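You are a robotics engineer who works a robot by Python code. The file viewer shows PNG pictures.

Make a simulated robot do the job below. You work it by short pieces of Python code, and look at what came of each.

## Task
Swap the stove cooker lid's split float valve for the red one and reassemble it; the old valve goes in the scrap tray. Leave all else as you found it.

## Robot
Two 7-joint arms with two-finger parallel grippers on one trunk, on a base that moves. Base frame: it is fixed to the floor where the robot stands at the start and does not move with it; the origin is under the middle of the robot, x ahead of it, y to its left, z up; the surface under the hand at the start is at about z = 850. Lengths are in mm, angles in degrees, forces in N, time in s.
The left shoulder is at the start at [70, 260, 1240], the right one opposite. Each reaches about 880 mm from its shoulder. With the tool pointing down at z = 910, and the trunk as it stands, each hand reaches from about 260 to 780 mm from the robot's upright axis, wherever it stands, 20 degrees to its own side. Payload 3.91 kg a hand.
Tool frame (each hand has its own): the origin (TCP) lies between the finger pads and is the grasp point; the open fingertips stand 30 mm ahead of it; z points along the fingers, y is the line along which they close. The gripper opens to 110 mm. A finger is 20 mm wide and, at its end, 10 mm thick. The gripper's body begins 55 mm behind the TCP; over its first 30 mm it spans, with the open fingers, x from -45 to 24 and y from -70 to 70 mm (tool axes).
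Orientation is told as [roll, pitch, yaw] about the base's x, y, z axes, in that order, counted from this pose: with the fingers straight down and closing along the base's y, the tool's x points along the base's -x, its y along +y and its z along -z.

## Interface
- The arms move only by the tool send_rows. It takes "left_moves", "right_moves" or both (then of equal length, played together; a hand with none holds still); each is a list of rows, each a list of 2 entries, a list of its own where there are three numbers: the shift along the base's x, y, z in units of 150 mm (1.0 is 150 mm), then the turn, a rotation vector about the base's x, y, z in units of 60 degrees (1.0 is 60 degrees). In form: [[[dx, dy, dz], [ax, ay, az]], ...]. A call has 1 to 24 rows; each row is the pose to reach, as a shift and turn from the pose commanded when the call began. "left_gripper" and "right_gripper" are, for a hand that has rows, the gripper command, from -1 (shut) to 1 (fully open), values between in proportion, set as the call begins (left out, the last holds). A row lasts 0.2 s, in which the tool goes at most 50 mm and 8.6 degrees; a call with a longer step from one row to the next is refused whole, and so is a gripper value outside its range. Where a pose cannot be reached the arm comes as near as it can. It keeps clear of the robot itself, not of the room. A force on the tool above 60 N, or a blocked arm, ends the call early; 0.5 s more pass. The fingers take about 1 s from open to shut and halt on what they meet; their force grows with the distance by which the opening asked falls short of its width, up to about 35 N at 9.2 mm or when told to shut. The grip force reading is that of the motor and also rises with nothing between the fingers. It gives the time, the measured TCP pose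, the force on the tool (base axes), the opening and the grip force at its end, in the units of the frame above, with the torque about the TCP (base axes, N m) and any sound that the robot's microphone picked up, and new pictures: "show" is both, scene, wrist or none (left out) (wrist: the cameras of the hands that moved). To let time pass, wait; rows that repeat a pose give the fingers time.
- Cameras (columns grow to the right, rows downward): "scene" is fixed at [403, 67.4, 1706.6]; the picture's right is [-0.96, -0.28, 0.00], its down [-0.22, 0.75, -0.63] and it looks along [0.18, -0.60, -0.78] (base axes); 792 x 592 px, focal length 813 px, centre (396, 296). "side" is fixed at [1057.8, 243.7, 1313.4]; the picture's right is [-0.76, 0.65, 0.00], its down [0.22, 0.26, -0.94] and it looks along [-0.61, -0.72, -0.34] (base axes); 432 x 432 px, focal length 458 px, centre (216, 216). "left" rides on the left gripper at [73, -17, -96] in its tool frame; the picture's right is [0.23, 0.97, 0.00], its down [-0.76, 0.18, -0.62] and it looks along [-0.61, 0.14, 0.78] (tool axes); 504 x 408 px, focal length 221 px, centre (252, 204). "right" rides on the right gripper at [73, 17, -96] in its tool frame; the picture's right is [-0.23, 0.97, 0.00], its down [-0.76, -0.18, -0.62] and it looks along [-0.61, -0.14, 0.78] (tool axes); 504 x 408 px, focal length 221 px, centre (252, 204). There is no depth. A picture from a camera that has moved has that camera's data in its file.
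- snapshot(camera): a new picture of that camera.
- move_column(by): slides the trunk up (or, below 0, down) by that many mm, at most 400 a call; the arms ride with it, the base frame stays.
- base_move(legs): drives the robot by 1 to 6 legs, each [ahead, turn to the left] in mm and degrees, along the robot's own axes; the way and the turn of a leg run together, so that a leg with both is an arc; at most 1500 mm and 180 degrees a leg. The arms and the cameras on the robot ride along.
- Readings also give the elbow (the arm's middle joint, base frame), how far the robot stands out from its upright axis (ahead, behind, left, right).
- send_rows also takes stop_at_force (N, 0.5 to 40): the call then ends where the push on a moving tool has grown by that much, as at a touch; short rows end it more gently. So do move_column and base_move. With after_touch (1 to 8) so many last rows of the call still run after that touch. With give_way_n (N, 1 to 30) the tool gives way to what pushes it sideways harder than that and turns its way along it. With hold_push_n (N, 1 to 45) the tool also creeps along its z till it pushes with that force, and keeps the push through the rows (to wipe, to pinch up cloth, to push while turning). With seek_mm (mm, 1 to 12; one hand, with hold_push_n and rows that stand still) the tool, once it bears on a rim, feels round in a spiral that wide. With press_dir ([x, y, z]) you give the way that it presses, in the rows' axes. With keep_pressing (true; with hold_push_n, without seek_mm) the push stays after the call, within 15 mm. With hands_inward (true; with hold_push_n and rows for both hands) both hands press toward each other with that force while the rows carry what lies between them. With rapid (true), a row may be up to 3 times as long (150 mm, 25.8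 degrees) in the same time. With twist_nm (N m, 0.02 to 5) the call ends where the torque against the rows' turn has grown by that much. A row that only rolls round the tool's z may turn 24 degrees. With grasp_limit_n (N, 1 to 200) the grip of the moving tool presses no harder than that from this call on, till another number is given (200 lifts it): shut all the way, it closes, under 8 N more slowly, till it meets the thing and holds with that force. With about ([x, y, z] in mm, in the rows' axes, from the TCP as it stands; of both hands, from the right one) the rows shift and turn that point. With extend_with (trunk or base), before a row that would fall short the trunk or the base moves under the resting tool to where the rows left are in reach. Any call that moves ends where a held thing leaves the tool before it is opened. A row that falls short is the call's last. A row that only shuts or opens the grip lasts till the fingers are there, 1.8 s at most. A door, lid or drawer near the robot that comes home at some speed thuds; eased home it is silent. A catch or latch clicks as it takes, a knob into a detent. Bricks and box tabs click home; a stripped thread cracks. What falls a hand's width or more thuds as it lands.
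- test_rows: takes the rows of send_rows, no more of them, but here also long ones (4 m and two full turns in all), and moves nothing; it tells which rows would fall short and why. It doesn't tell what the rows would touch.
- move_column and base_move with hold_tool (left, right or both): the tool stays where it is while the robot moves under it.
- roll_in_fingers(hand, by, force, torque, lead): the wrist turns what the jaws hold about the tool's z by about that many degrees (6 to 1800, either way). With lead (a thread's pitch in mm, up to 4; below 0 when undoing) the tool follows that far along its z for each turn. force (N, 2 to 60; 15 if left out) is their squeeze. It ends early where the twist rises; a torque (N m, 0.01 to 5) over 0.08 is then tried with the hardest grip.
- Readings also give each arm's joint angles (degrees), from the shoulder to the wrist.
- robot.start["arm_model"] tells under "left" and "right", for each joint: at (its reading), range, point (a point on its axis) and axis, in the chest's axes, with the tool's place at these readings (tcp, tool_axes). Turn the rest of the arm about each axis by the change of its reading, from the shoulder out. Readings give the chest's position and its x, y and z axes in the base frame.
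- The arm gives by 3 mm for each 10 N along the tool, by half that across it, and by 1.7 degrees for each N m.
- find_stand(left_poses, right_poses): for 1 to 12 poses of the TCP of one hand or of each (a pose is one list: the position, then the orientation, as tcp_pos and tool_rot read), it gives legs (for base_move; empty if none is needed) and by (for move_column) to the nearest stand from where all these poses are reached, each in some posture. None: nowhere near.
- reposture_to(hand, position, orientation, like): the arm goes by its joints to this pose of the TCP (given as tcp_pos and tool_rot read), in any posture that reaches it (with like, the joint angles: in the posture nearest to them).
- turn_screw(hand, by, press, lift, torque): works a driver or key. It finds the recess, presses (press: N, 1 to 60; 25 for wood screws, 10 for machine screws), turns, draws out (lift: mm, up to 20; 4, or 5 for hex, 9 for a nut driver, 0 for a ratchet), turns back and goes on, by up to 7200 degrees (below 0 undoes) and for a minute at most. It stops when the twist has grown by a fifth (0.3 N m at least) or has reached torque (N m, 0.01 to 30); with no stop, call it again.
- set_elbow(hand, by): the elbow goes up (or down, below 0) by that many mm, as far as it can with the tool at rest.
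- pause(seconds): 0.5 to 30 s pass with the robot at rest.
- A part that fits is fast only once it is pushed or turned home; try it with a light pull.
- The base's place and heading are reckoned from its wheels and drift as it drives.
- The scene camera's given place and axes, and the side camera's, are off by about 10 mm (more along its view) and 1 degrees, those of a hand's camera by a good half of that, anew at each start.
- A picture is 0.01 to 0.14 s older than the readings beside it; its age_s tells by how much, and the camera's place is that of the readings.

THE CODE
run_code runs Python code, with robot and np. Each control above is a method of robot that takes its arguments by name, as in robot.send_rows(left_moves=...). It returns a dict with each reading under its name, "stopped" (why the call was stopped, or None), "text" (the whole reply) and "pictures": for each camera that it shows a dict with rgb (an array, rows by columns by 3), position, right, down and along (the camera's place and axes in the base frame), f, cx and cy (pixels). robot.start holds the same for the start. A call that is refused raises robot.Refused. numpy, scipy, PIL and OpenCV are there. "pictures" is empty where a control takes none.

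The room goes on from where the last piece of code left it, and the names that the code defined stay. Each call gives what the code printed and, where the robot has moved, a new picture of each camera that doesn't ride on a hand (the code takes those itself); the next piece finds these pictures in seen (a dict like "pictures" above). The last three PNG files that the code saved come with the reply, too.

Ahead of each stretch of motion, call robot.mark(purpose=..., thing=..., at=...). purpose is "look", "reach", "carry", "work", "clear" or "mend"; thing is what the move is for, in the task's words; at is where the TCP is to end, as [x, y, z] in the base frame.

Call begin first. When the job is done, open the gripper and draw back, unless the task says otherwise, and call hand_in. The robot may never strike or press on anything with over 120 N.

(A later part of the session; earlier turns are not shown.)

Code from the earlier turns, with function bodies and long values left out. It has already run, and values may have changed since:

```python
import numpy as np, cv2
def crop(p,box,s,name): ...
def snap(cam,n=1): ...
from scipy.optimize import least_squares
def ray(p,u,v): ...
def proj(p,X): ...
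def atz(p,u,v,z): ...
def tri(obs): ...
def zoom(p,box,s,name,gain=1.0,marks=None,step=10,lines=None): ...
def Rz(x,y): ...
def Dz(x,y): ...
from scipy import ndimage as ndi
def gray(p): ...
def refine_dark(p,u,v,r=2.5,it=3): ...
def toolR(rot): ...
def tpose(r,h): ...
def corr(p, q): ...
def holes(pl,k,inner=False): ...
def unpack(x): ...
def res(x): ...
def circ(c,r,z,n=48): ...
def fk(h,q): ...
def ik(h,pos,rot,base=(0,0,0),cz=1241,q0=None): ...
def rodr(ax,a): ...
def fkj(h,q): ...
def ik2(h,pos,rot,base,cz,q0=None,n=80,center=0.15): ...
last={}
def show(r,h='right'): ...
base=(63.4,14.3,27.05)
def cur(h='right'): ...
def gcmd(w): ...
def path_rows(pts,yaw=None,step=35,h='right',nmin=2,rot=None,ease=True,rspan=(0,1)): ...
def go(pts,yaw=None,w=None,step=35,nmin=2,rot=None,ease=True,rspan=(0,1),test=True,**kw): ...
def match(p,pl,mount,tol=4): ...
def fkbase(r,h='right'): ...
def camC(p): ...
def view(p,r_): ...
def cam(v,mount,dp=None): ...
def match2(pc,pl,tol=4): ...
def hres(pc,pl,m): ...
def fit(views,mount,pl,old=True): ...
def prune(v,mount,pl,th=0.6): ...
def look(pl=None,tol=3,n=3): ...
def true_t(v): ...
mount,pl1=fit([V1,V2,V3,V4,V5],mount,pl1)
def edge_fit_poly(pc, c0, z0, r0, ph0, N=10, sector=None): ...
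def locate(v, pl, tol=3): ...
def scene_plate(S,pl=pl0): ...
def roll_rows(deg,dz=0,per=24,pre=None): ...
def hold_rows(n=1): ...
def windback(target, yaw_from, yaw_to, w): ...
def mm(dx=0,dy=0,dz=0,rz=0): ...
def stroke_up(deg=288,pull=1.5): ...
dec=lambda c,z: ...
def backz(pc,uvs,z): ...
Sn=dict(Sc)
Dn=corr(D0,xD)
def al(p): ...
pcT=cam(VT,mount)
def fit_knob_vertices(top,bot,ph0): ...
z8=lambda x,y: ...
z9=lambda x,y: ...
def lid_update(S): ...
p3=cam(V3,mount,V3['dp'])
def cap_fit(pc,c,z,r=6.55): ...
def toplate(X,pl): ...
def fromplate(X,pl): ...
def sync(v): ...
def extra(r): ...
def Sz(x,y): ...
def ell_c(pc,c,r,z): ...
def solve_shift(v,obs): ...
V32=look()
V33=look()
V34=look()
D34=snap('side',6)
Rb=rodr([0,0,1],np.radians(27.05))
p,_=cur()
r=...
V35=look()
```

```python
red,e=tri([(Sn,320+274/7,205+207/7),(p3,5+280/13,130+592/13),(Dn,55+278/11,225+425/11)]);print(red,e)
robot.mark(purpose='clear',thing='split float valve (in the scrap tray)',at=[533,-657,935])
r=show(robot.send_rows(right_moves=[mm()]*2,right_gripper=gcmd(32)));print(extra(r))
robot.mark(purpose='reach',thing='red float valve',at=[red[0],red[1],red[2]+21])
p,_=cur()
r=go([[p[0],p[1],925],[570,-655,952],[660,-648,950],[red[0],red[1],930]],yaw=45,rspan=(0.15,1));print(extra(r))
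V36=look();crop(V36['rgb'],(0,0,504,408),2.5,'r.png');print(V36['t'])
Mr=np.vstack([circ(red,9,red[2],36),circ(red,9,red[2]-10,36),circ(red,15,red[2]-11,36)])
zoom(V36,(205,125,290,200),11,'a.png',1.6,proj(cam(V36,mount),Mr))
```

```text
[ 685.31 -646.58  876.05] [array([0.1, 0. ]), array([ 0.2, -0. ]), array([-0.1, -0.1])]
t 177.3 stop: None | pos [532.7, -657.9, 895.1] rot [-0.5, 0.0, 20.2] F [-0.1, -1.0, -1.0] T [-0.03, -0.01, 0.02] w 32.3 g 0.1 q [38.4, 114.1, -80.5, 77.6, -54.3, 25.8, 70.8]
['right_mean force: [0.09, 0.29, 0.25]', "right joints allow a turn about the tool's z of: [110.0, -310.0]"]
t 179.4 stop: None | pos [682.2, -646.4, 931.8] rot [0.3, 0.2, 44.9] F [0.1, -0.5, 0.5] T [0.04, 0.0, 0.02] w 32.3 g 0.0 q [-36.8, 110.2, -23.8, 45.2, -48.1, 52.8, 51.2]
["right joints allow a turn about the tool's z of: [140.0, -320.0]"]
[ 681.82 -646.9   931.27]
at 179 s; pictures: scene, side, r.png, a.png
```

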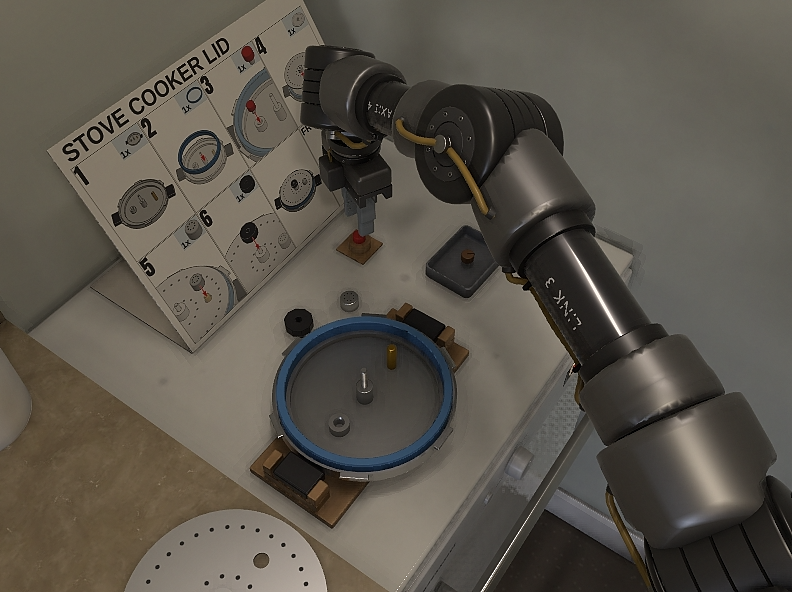

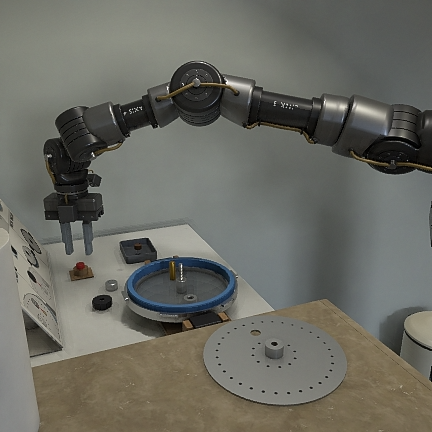

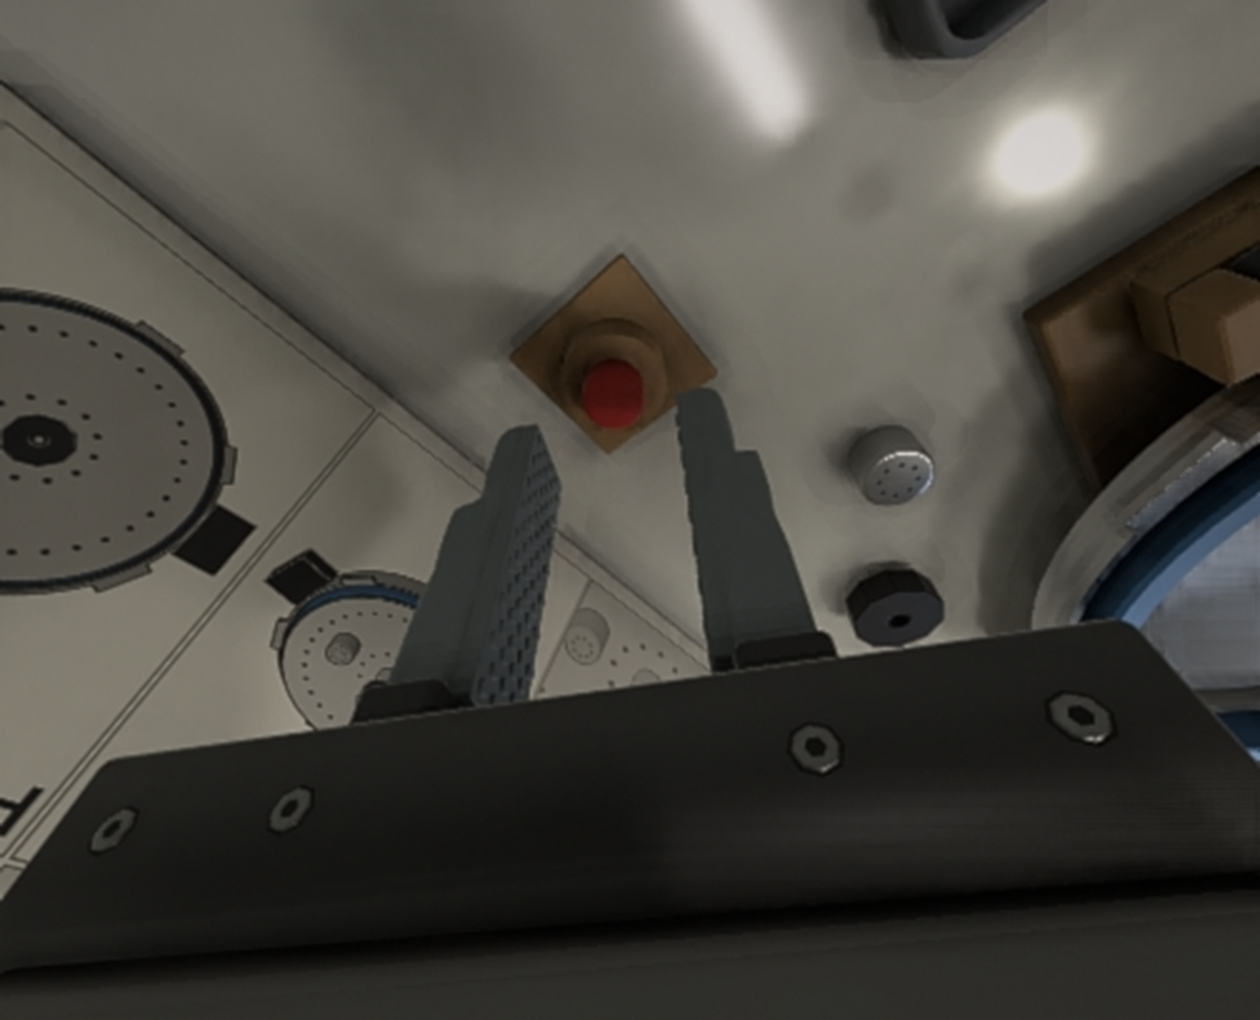

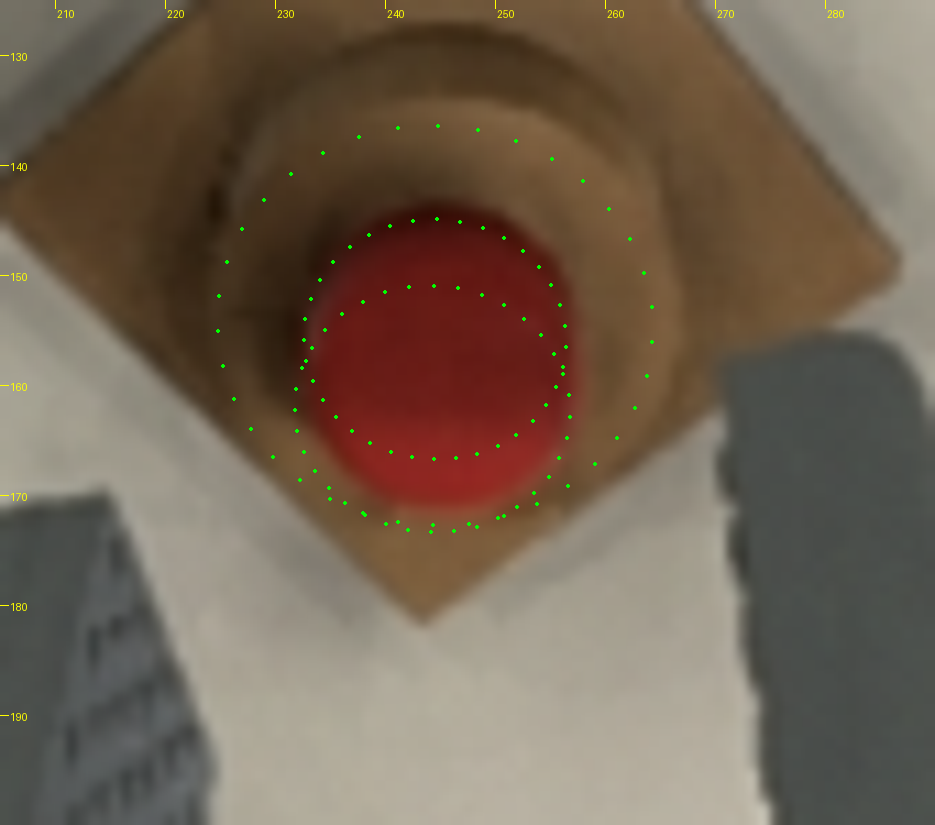

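```python
from scipy.spatial import ConvexHull
def red_edges(v,ctr,angs):
    a=np.asarray(v['rgb'],float);g=(a[...,0]-a[...,1])/(a[...,0]+a[...,1]+10);E=[]
    for t in np.radians(angs):
        rr=np.arange(4,24,0.1);uu=ctr[0]+rr*np.cos(t);vv=ctr[1]+rr*np.sin(t)
        s=ndi.map_coordinates(g,[vv-.5,uu-.5],order=1);d=-np.gradient(ndi.gaussian_filter1d(s,5));j=np.argmax(d);E.append((uu[j],vv[j]))
    return np.array(E)
def fit_cyl(pc,E,c0,r=9,h=10,sz=1.0,up=1):
    def res(q):
        hh=ConvexHull(proj(pc,np.vstack([circ(q,r,q[2]),circ(q,r,q[2]-h*up)])))
        return np.r_[(E@hh.equations[:,:2].T+hh.equations[:,2]).max(1)/0.3,(q[2]-c0[2])/sz]
    f=least_squares(res,np.array(c0,float),loss='soft_l1');return f.x,np.std(f.fun[:-1])*0.3
E=red_edges(V36,(245,157),np.arange(0,360,8))
rq,sd=fit_cyl(cam(V36,mount),E,red,sz=0.1);print(rq,sd)
last['right_tcp_pos']=V36['t'].tolist()
r=go([[rq[0],rq[1],rq[2]+21.5]],yaw=45,step=12)
V37=look();print(V37['t']);E=red_edges(V37,(245,181),np.arange(0,360,8))
rt,sd=fit_cyl(pcT,E,[0,0,21.5],sz=0.5,up=-1);print(rt,sd)
zoom(V37,(205,140,290,215),11,'a.png',1.6,E)
```

```text
[ 684.15 -646.68  875.59] 0.4375373483655726
t 180.6 stop: None | pos [688.6, -647.5, 897.9] rot [0.1, -0.1, 45.0] F [1.0, 0.6, 0.6] T [0.01, 0.01, 0.03] w 32.3 g 0.1 q [-44.1, 108.1, -18.9, 44.4, -42.6, 51.7, 55.1]
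[ 687.39 -647.52  897.83]
[-0.6   1.76 24.71] 0.6440464741580717
at 181 s; pictures: scene, side, a.png
```

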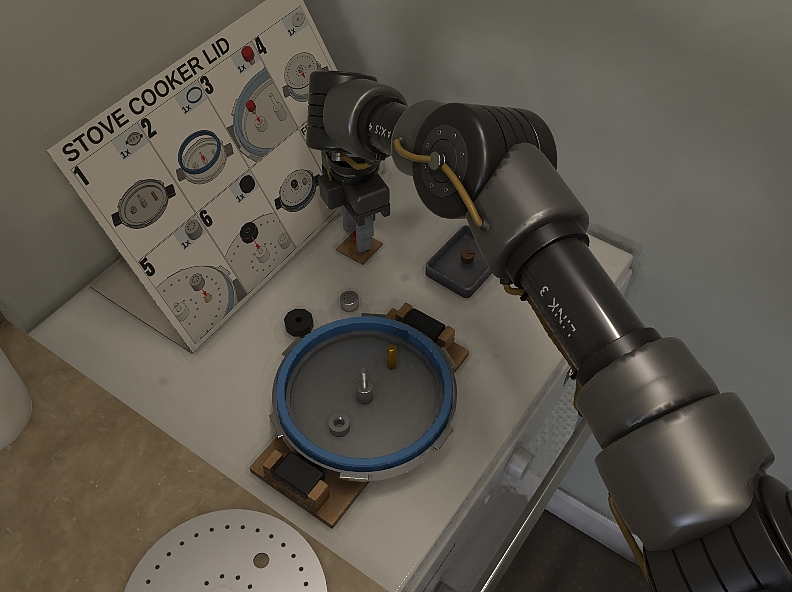

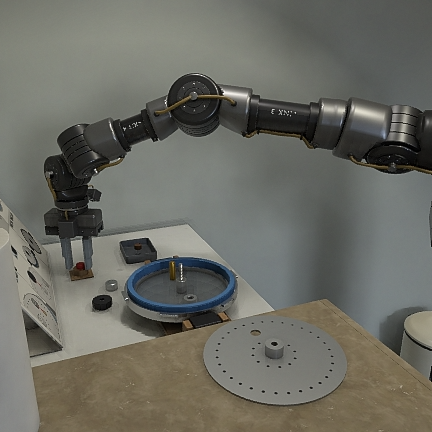

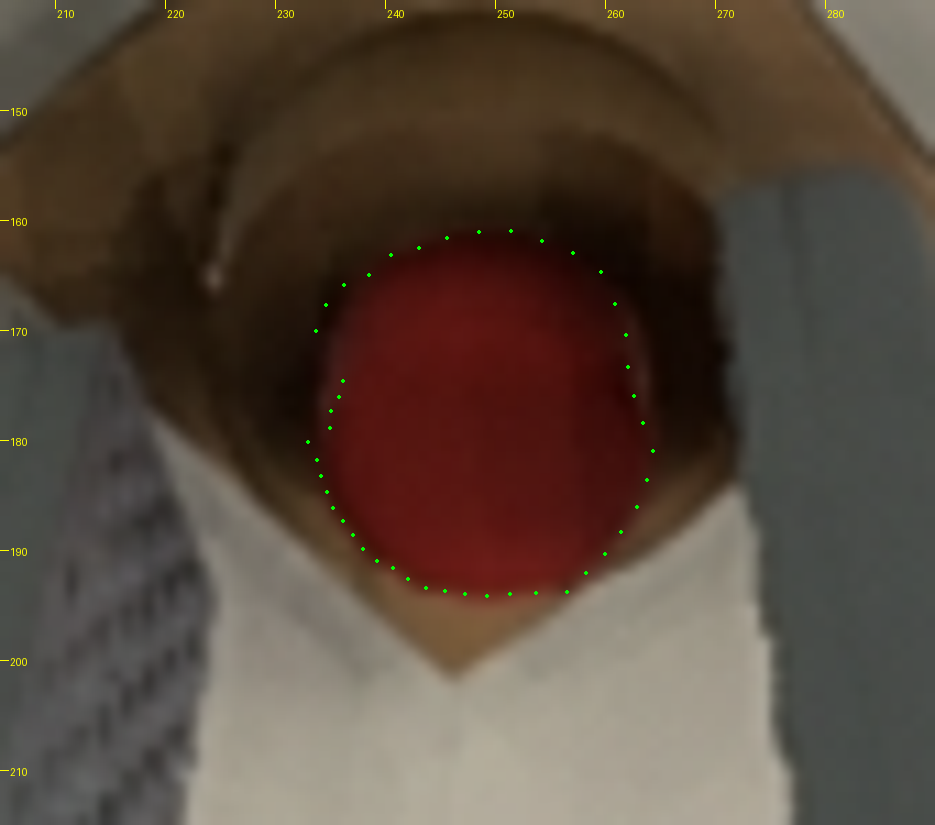

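```python
r=show(robot.send_rows(right_moves=[mm(-2.8,0.8,-0.3)]*2))
V38=look();print(V38['t']);E=red_edges(V38,(245,181),np.arange(0,360,8))
rt,sd=fit_cyl(pcT,E,[0,0,V38['t'][2]-876],sz=0.05,up=-1);print(rt,sd)
zoom(V38,(205,140,290,215),11,'a.png',1.6,E)
```

```text
t 181.2 stop: None | pos [685.4, -644.6, 896.3] rot [0.0, -0.2, 45.0] F [-0.2, -0.9, -0.1] T [0.0, -0.04, 0.05] w 32.3 g 0.1 q [-41.8, 107.8, -19.5, 45.8, -43.9, 50.1, 54.4]
[ 684.73 -645.06  896.64]
[ 0.56 -0.96 20.68] 0.692626560022502
at 181 s; pictures: scene, side, a.png
```

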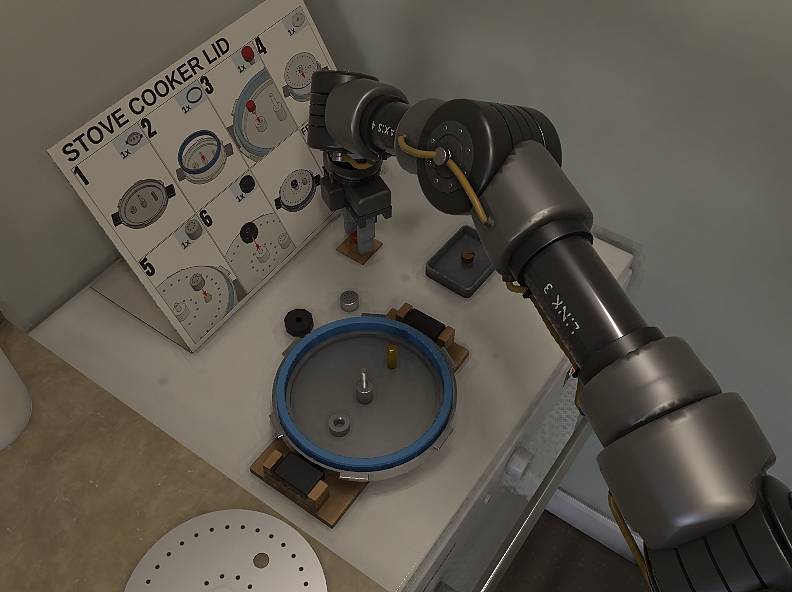

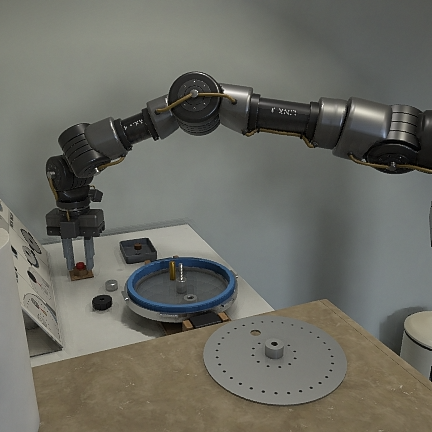

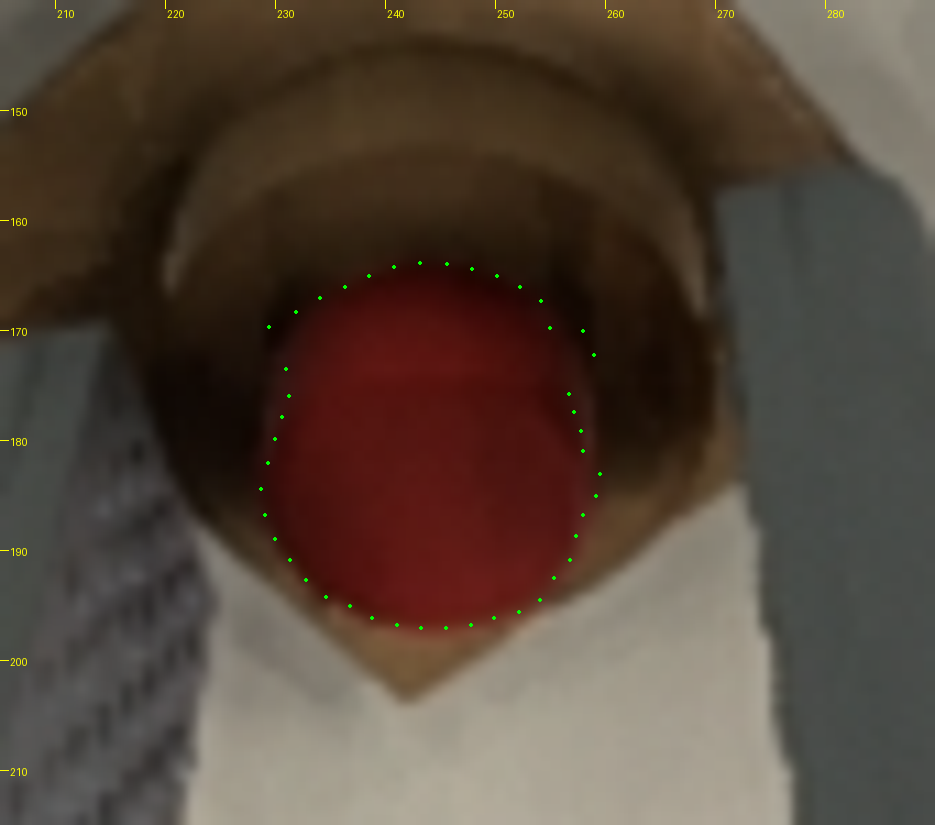

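```python
r=show(robot.send_rows(right_moves=[mm(0.3,-0.6,0.4)]*2,right_gripper=-1))
robot.mark(purpose='carry',thing='red float valve (to its seat in the lid)',at=[607.3,-349,923.5])
r=show(robot.send_rows(right_moves=[mm(0,0,z) for z in (2,5,10,15,20)],stop_at_force=7));print(extra(r))
V39=look();print(V39['t']);zoom(V39,(190,110,300,220),8,'a.png',1.8)
D39=snap('side',6);zoom(D39,(55,240,105,290),18,'b.png',1.6)
```

```text
t 181.9 stop: None | pos [685.3, -646.0, 895.8] rot [-0.1, -0.2, 45.2] F [1.1, -2.2, 0.1] T [0.18, 0.09, 0.05] w 30.5 g 35.3 q [-42.0, 107.9, -19.5, 45.6, -43.8, 50.3, 54.4]
t 183.1 stop: stopped in row 3 (right hand): the force on the tool changed by as much as was asked; the commanded pose now lies on the row's line, as far along as the tool got | pos [685.3, -646.1, 895.8] rot [0.0, -0.2, 45.2] F [1.4, -0.1, -2.5] T [0.02, -0.08, 0.07] w 30.5 g 35.3 q [-41.3, 107.8, -19.7, 45.8, -44.0, 50.1, 54.0]
["right joints allow a turn about the tool's z of: [140.0, -310.0]", "stopped in row 3 (right hand): the force on the tool changed by as much as was asked; the commanded pose now lies on the row's line, as far along as the tool got"]
[ 684.87 -646.23  896.21]
at 183 s; pictures: scene, side, a.png, b.png
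```

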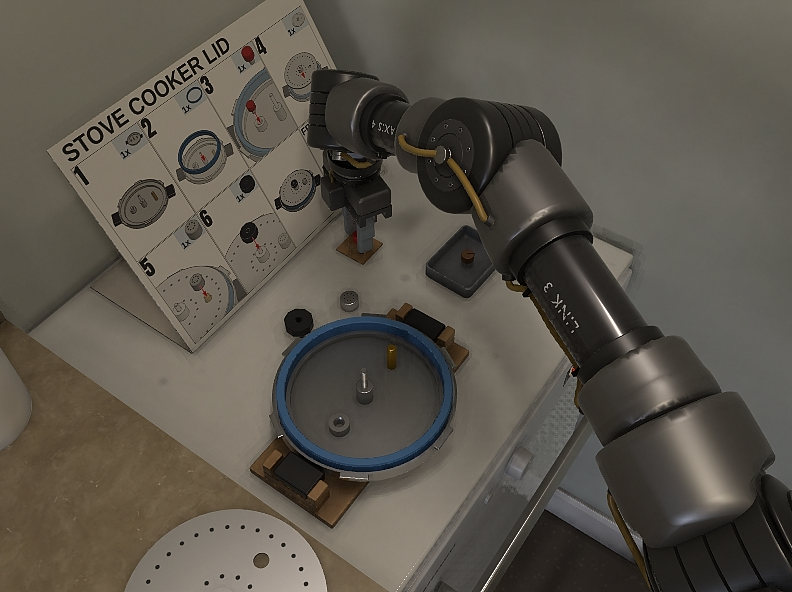

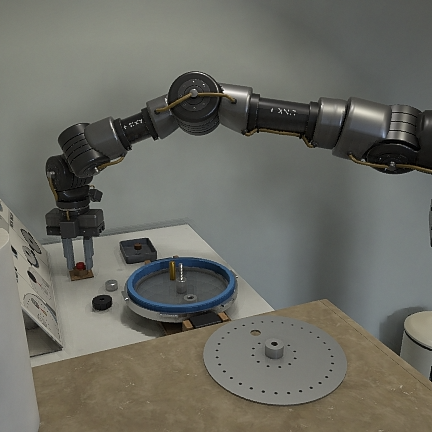

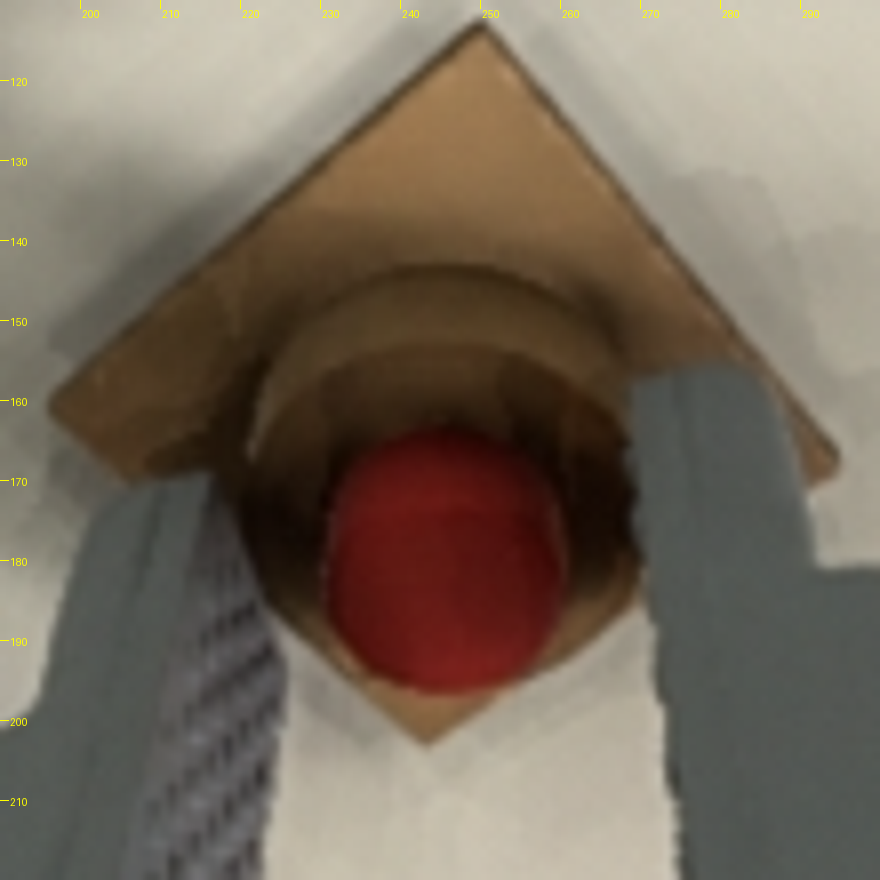

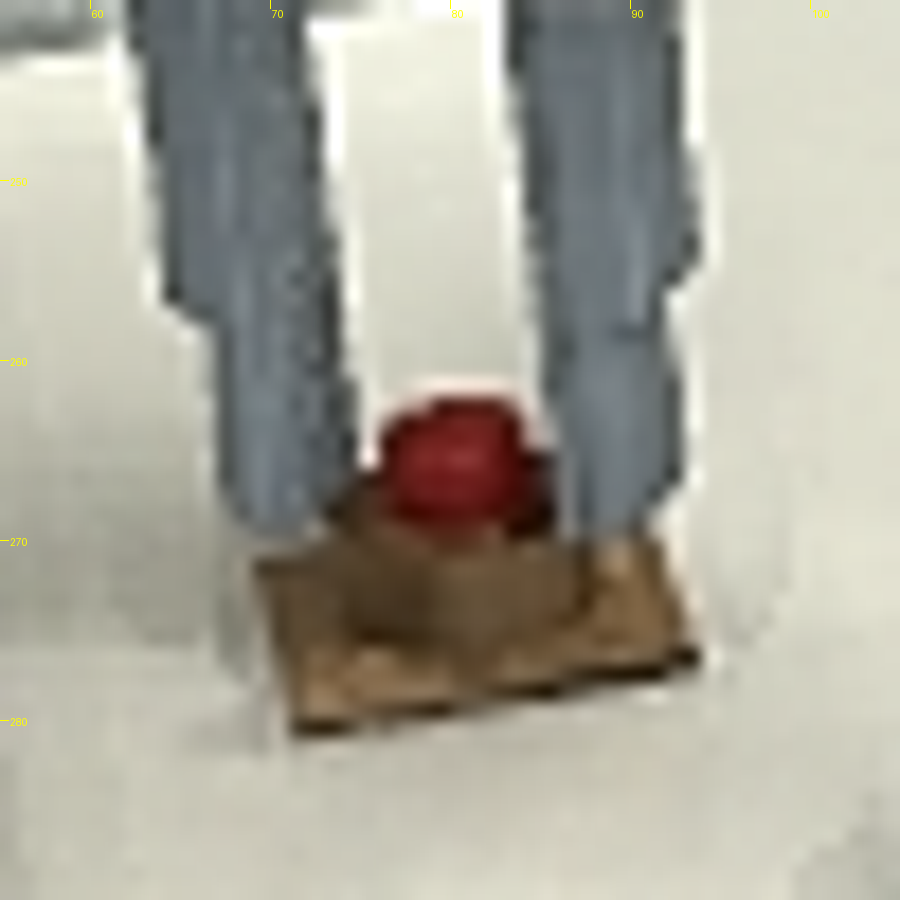

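```python
robot.mark(purpose='mend',thing='red float valve (fingertips caught its holder; grip 2 mm higher)',at=[684.8,-646.3,898.5])
r=show(robot.send_rows(right_moves=[mm(),mm(),mm(0,0,1.5),mm(0,0,1.5)],right_gripper=gcmd(35)))
V40=look();print(V40['t']);E=red_edges(V40,(245,181),np.arange(0,360,8))
rt,sd=fit_cyl(pcT,E,[0,0,V40['t'][2]-876],sz=0.05,up=-1);print(rt,sd)
zoom(V40,(190,110,300,220),8,'a.png',1.8,E)
D39=snap('side',6);zoom(D39,(55,240,105,290),18,'b.png',1.6)
```

```text
t 184.1 stop: None | pos [685.4, -644.9, 900.9] rot [0.0, -0.2, 45.2] F [0.2, -0.4, -0.2] T [-0.04, 0.0, -0.02] w 35.1 g 0.1 q [-41.0, 108.0, -20.1, 45.7, -44.3, 50.4, 53.8]
[ 684.81 -645.22  900.42]
[ 0.42 -0.9  24.46] 0.6144232203042391
at 184 s; pictures: scene, side, a.png, b.png
```

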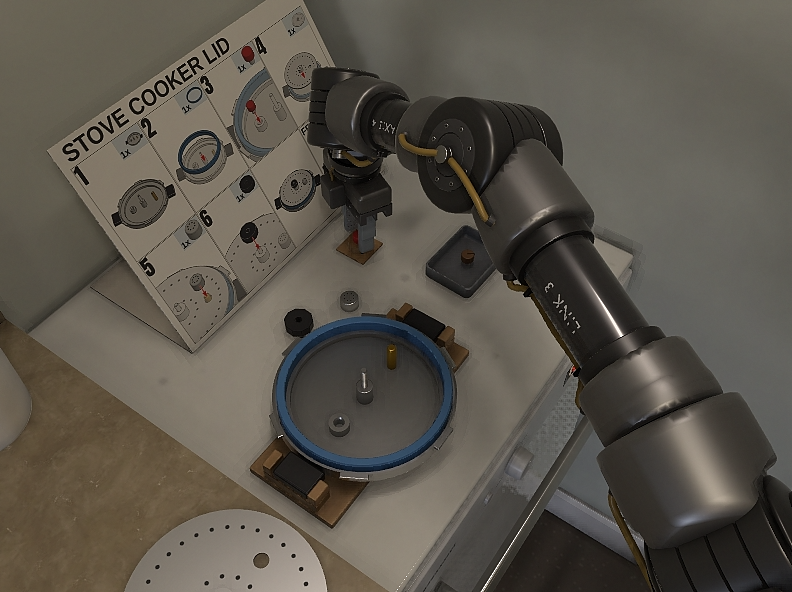

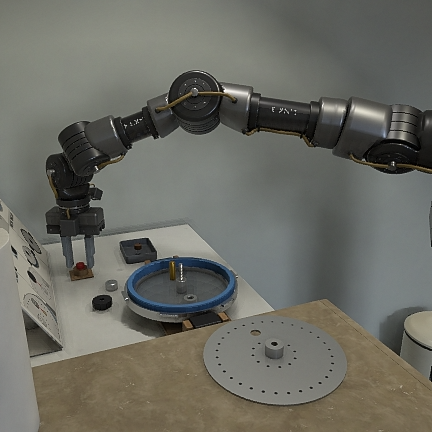

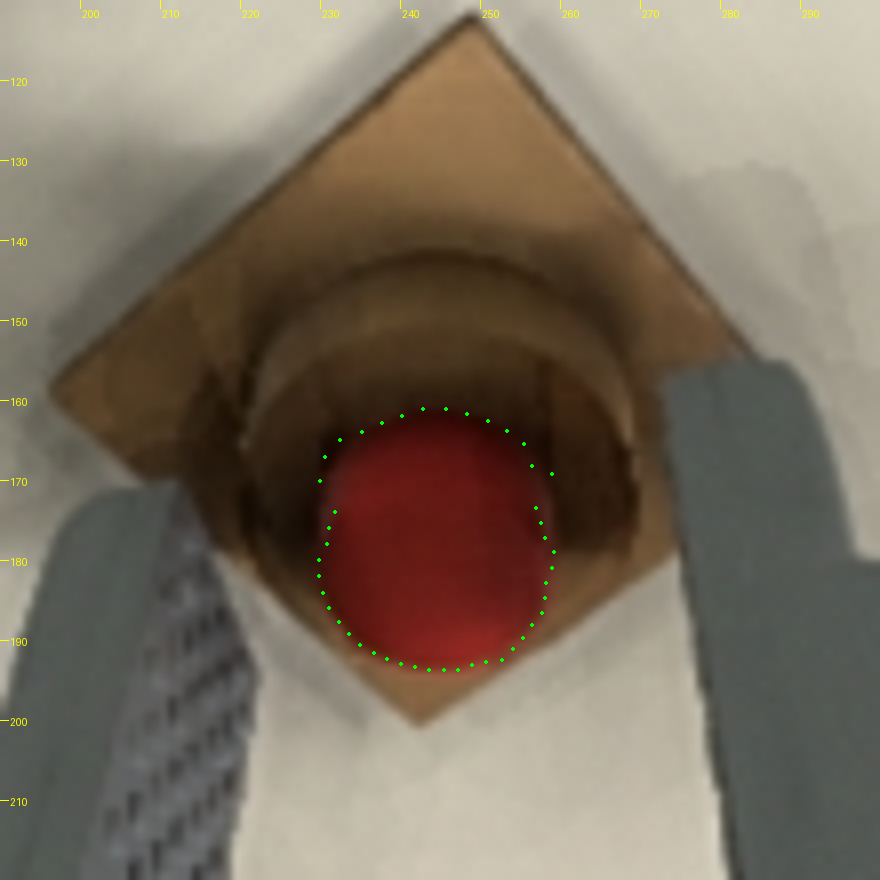

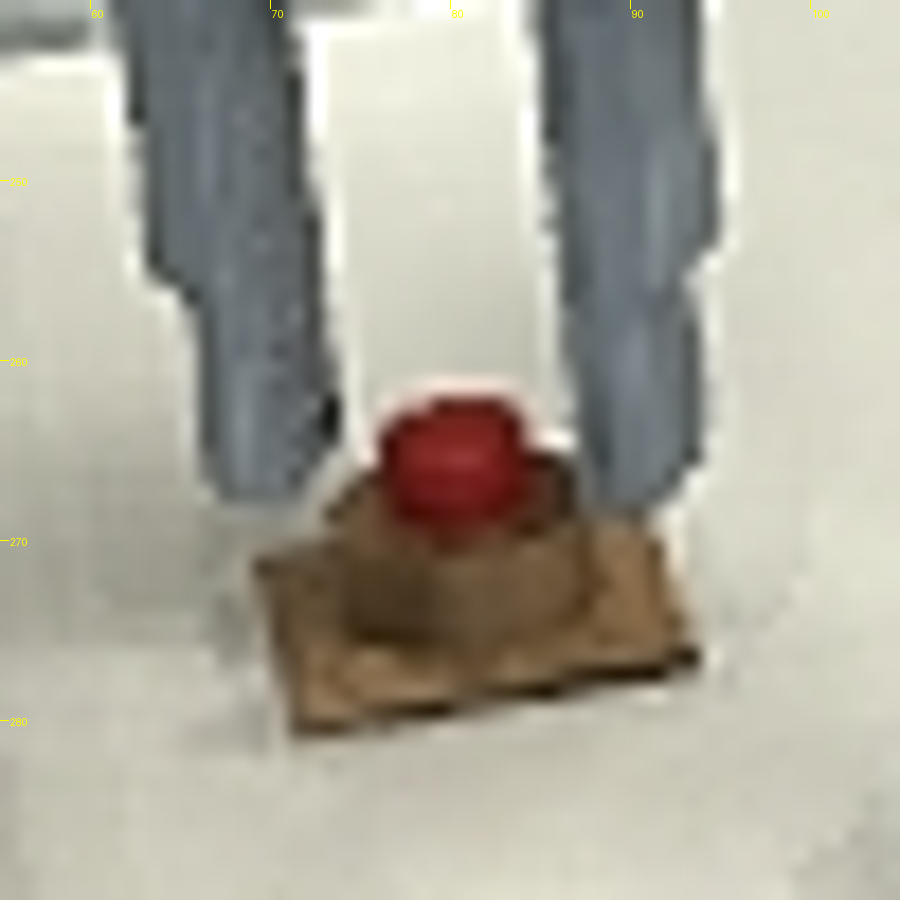

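```python
r=show(robot.send_rows(right_moves=[mm(0.2,-0.7,-1.2)]*2,right_gripper=-1))
if 15<r['right_gripper_width']<19:
    robot.mark(purpose='carry',thing='red float valve (to its seat in the lid)',at=[607.3,-349,925])
    r=show(robot.send_rows(right_moves=[mm(0,0,z) for z in (2,5,10,15,20)],stop_at_force=7));print(extra(r))
V41=look();print(V41['t']);zoom(V41,(190,110,300,220),8,'a.png',1.8)
D39=snap('side',6);zoom(D39,(55,240,105,290),18,'b.png',1.6)
```

```text
t 184.8 stop: None | pos [684.9, -645.9, 899.1] rot [0.0, -0.2, 45.2] F [-0.5, 0.3, 0.8] T [0.02, -0.02, 0.0] w 16.3 g 35.4 q [-41.8, 107.9, -19.7, 45.4, -43.8, 50.7, 54.1]
t 186.4 stop: None | pos [684.1, -647.1, 919.9] rot [0.0, -0.2, 45.2] F [-1.0, -0.3, -0.1] T [-0.01, -0.02, 0.01] w 16.3 g 34.8 q [-37.2, 109.1, -22.8, 45.7, -47.0, 51.4, 51.7]
["right joints allow a turn about the tool's z of: [140.0, -320.0]"]
[ 683.12 -647.24  919.78]
at 186 s; pictures: scene, side, a.png, b.png
```

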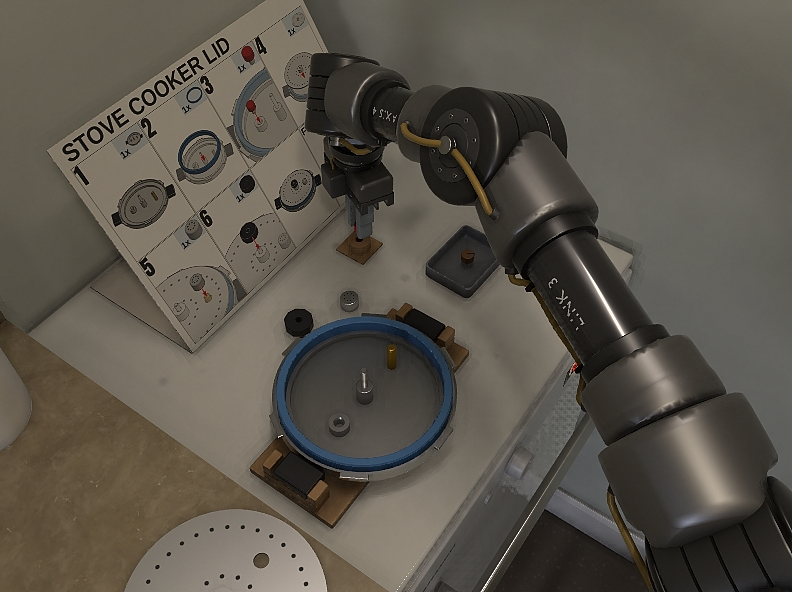

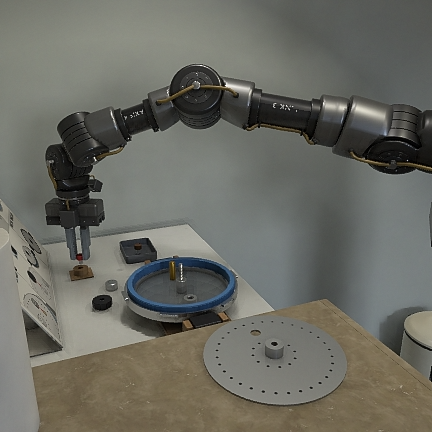

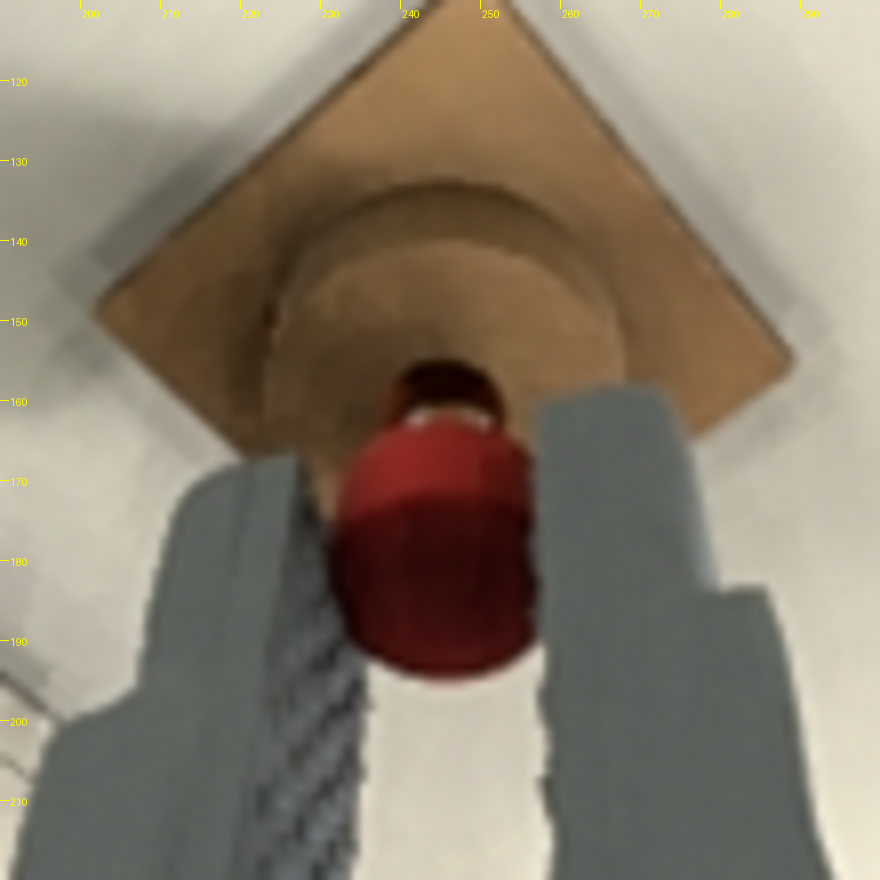

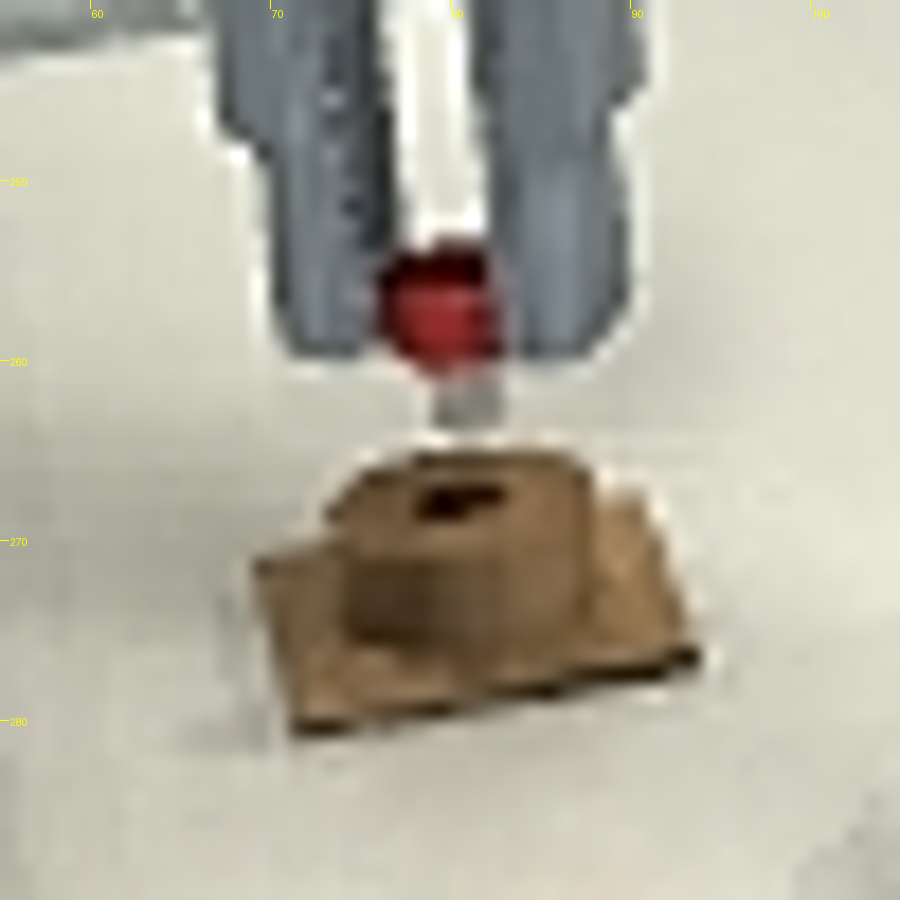

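```python
p,_=cur()
r=go([[p[0]-4,p[1]+12,960],[655,-530,998],[613,-372,996],[607.3,-349.2,975],[607.3,-349.0,947]],yaw=72.3,rspan=(0.05,0.8))
V42=look();print(V42['t']);zoom(V42,(190,70,300,220),7,'a.png',1.8)
zoom(V34,(220,125,275,205),12,'b.png',1.8);zoom(V42,(220,125,275,205),12,'c.png',1.8)
```

```text
t 189.7 stop: None | pos [605.3, -348.2, 945.5] rot [-0.1, -0.1, 72.0] F [-0.5, -0.2, -0.6] T [0.0, -0.02, 0.03] w 16.3 g 34.6 q [-1.5, 114.7, -16.5, 119.5, -62.2, 12.8, 74.4]
[ 605.32 -348.28  945.98]
at 190 s; pictures: scene, side, a.png, b.png, c.png
```

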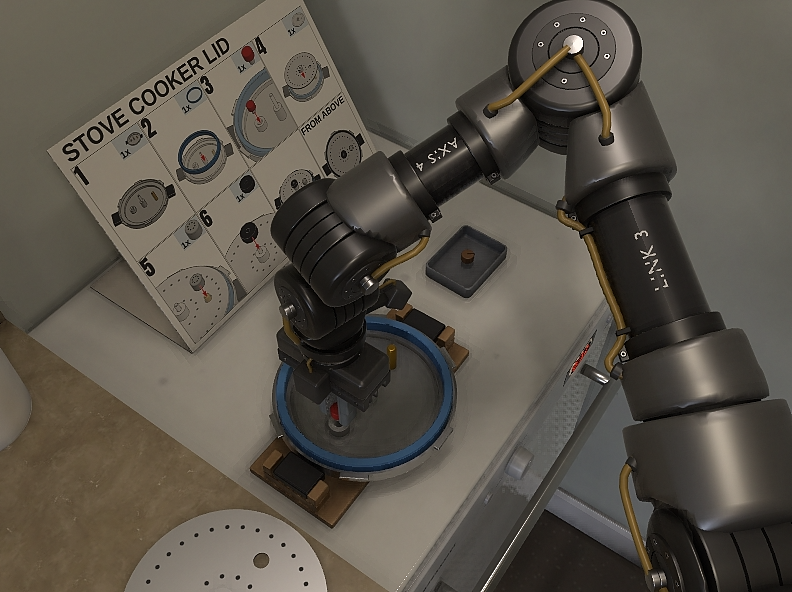

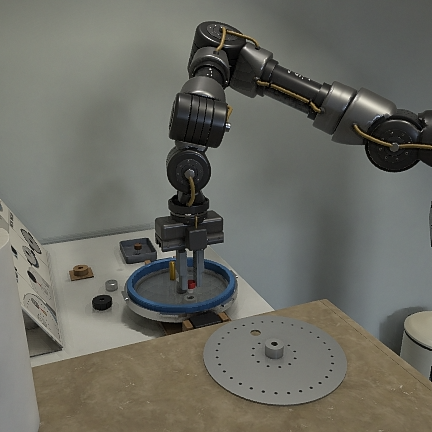

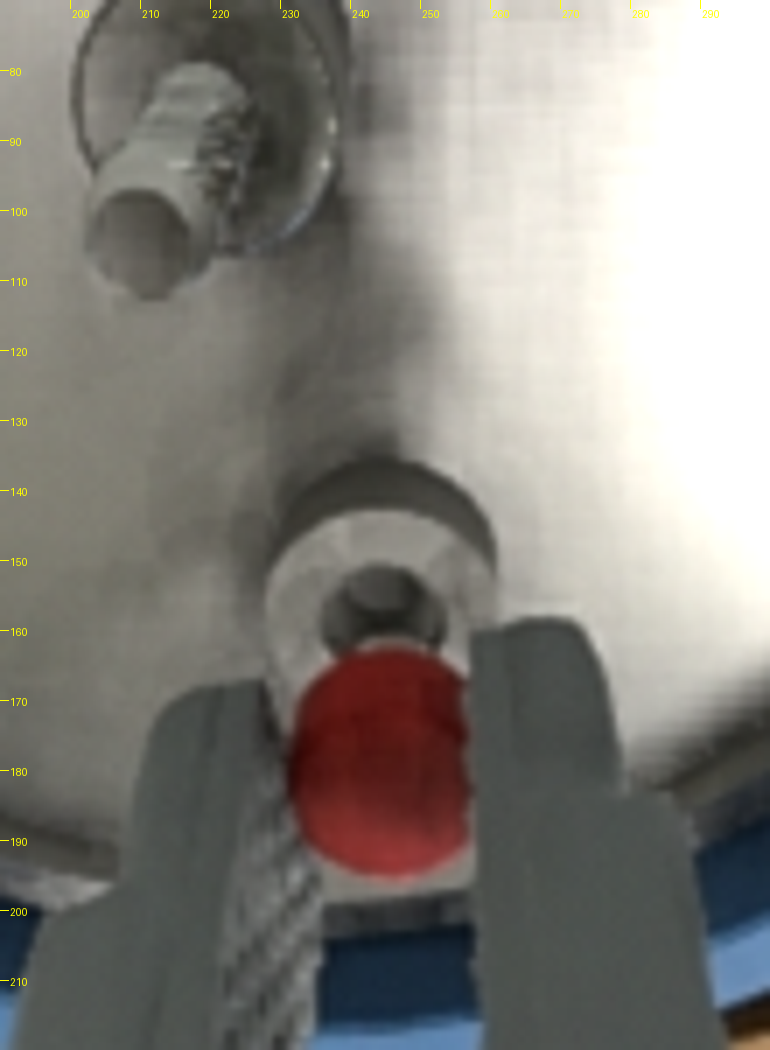

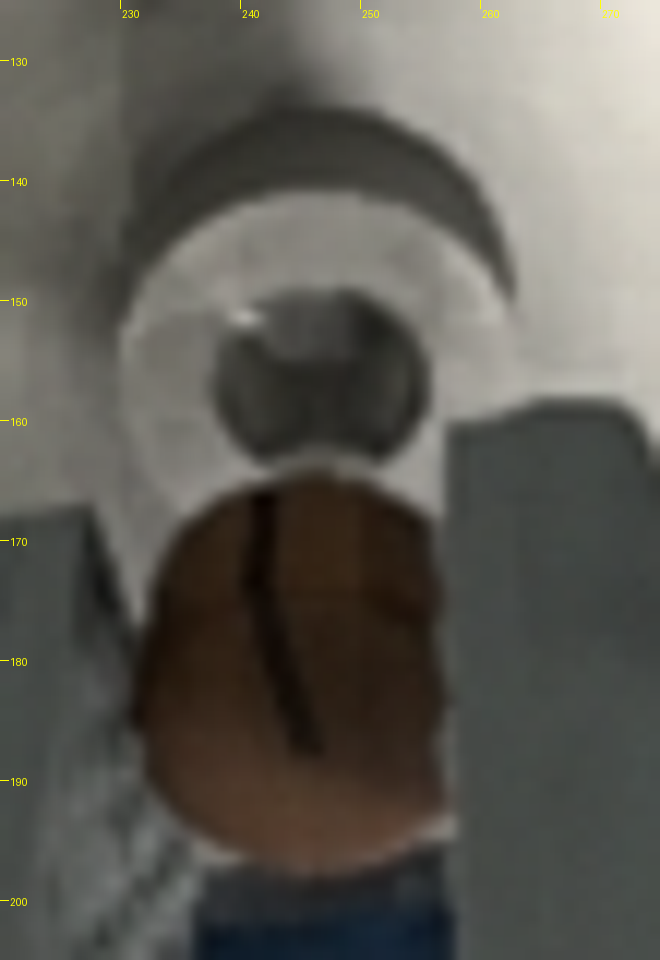

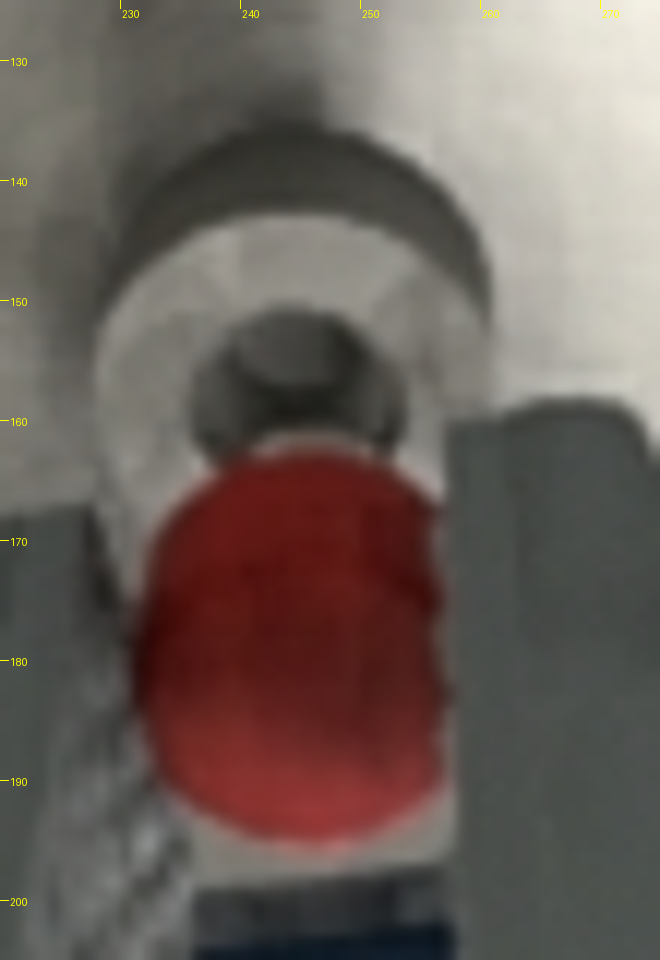

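```python
def tool_xy(uv,r,z):
    f=least_squares(lambda q:ell_c(pcT,q,r,z)-uv,[0,0]);return f.x
def tool_edge(u,v,r,z,top=True):
    f=least_squares(lambda q:[ell_c(pcT,q,r,z)[0]-u,(proj(pcT,circ(q,r,z,180))[:,1].min() if top else proj(pcT,circ(q,r,z,180))[:,1].max())-v],[0,0]);return f.x
for v,u,vt,ub,vb,zt in ((V34,246.6,140.8,246.0,197.6,20.6),(V42,244.5,142.6,245.9,195.5,23.0)):
    z=v['t'][2]-891.4;s=tool_edge(u,vt,12,z);h=tool_edge(ub,vb,9,zt,False)
    print('seat',s,z,v['t']+v['R']@np.r_[s,z],'head',h,v['t']+v['R']@np.r_[h,zt+22])
```

```text
seat [0.35 0.  ] 56.668723385103135 [ 607.57 -348.11  891.4 ] head [0.26 0.17] [ 607.55 -347.99  905.47]
seat [ 0.32 -1.5 ] 54.5800195268788 [ 606.8  -349.05  891.4 ] head [0.09 0.02] [ 605.39 -348.36  900.98]
at 190 s; pictures: none, as the robot has not moved
```

```python
r=show(robot.send_rows(right_moves=[mm(1.3,-0.6,-3)]+[mm(1.3,-0.6,-z) for z in (6,9,12,15,17,19,21,23)],stop_at_force=5));print(extra(r))
V43=look();print(V43['t']);zoom(V43,(190,70,300,220),7,'a.png',1.8)
D43=snap('side',6);zoom(D43,(165,260,215,310),18,'b.png',1.6)
```

```text
t 191.4 stop: stopped in row 6 (right hand): the force on the tool changed by as much as was asked; the commanded pose now lies on the row's line, as far along as the tool got | pos [608.8, -348.5, 934.7] rot [-0.1, 0.0, 72.0] F [-1.5, -0.2, 0.1] T [0.02, 0.06, 0.03] w 16.3 g 34.6 q [-3.8, 113.5, -15.7, 118.4, -61.9, 11.6, 73.9]
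["right joints allow a turn about the tool's z of: [100.0, -250.0]", "stopped in row 6 (right hand): the force on the tool changed by as much as was asked; the commanded pose now lies on the row's line, as far along as the tool got"]
[ 608.39 -348.85  934.72]
at 191 s; pictures: scene, side, a.png, b.png
```

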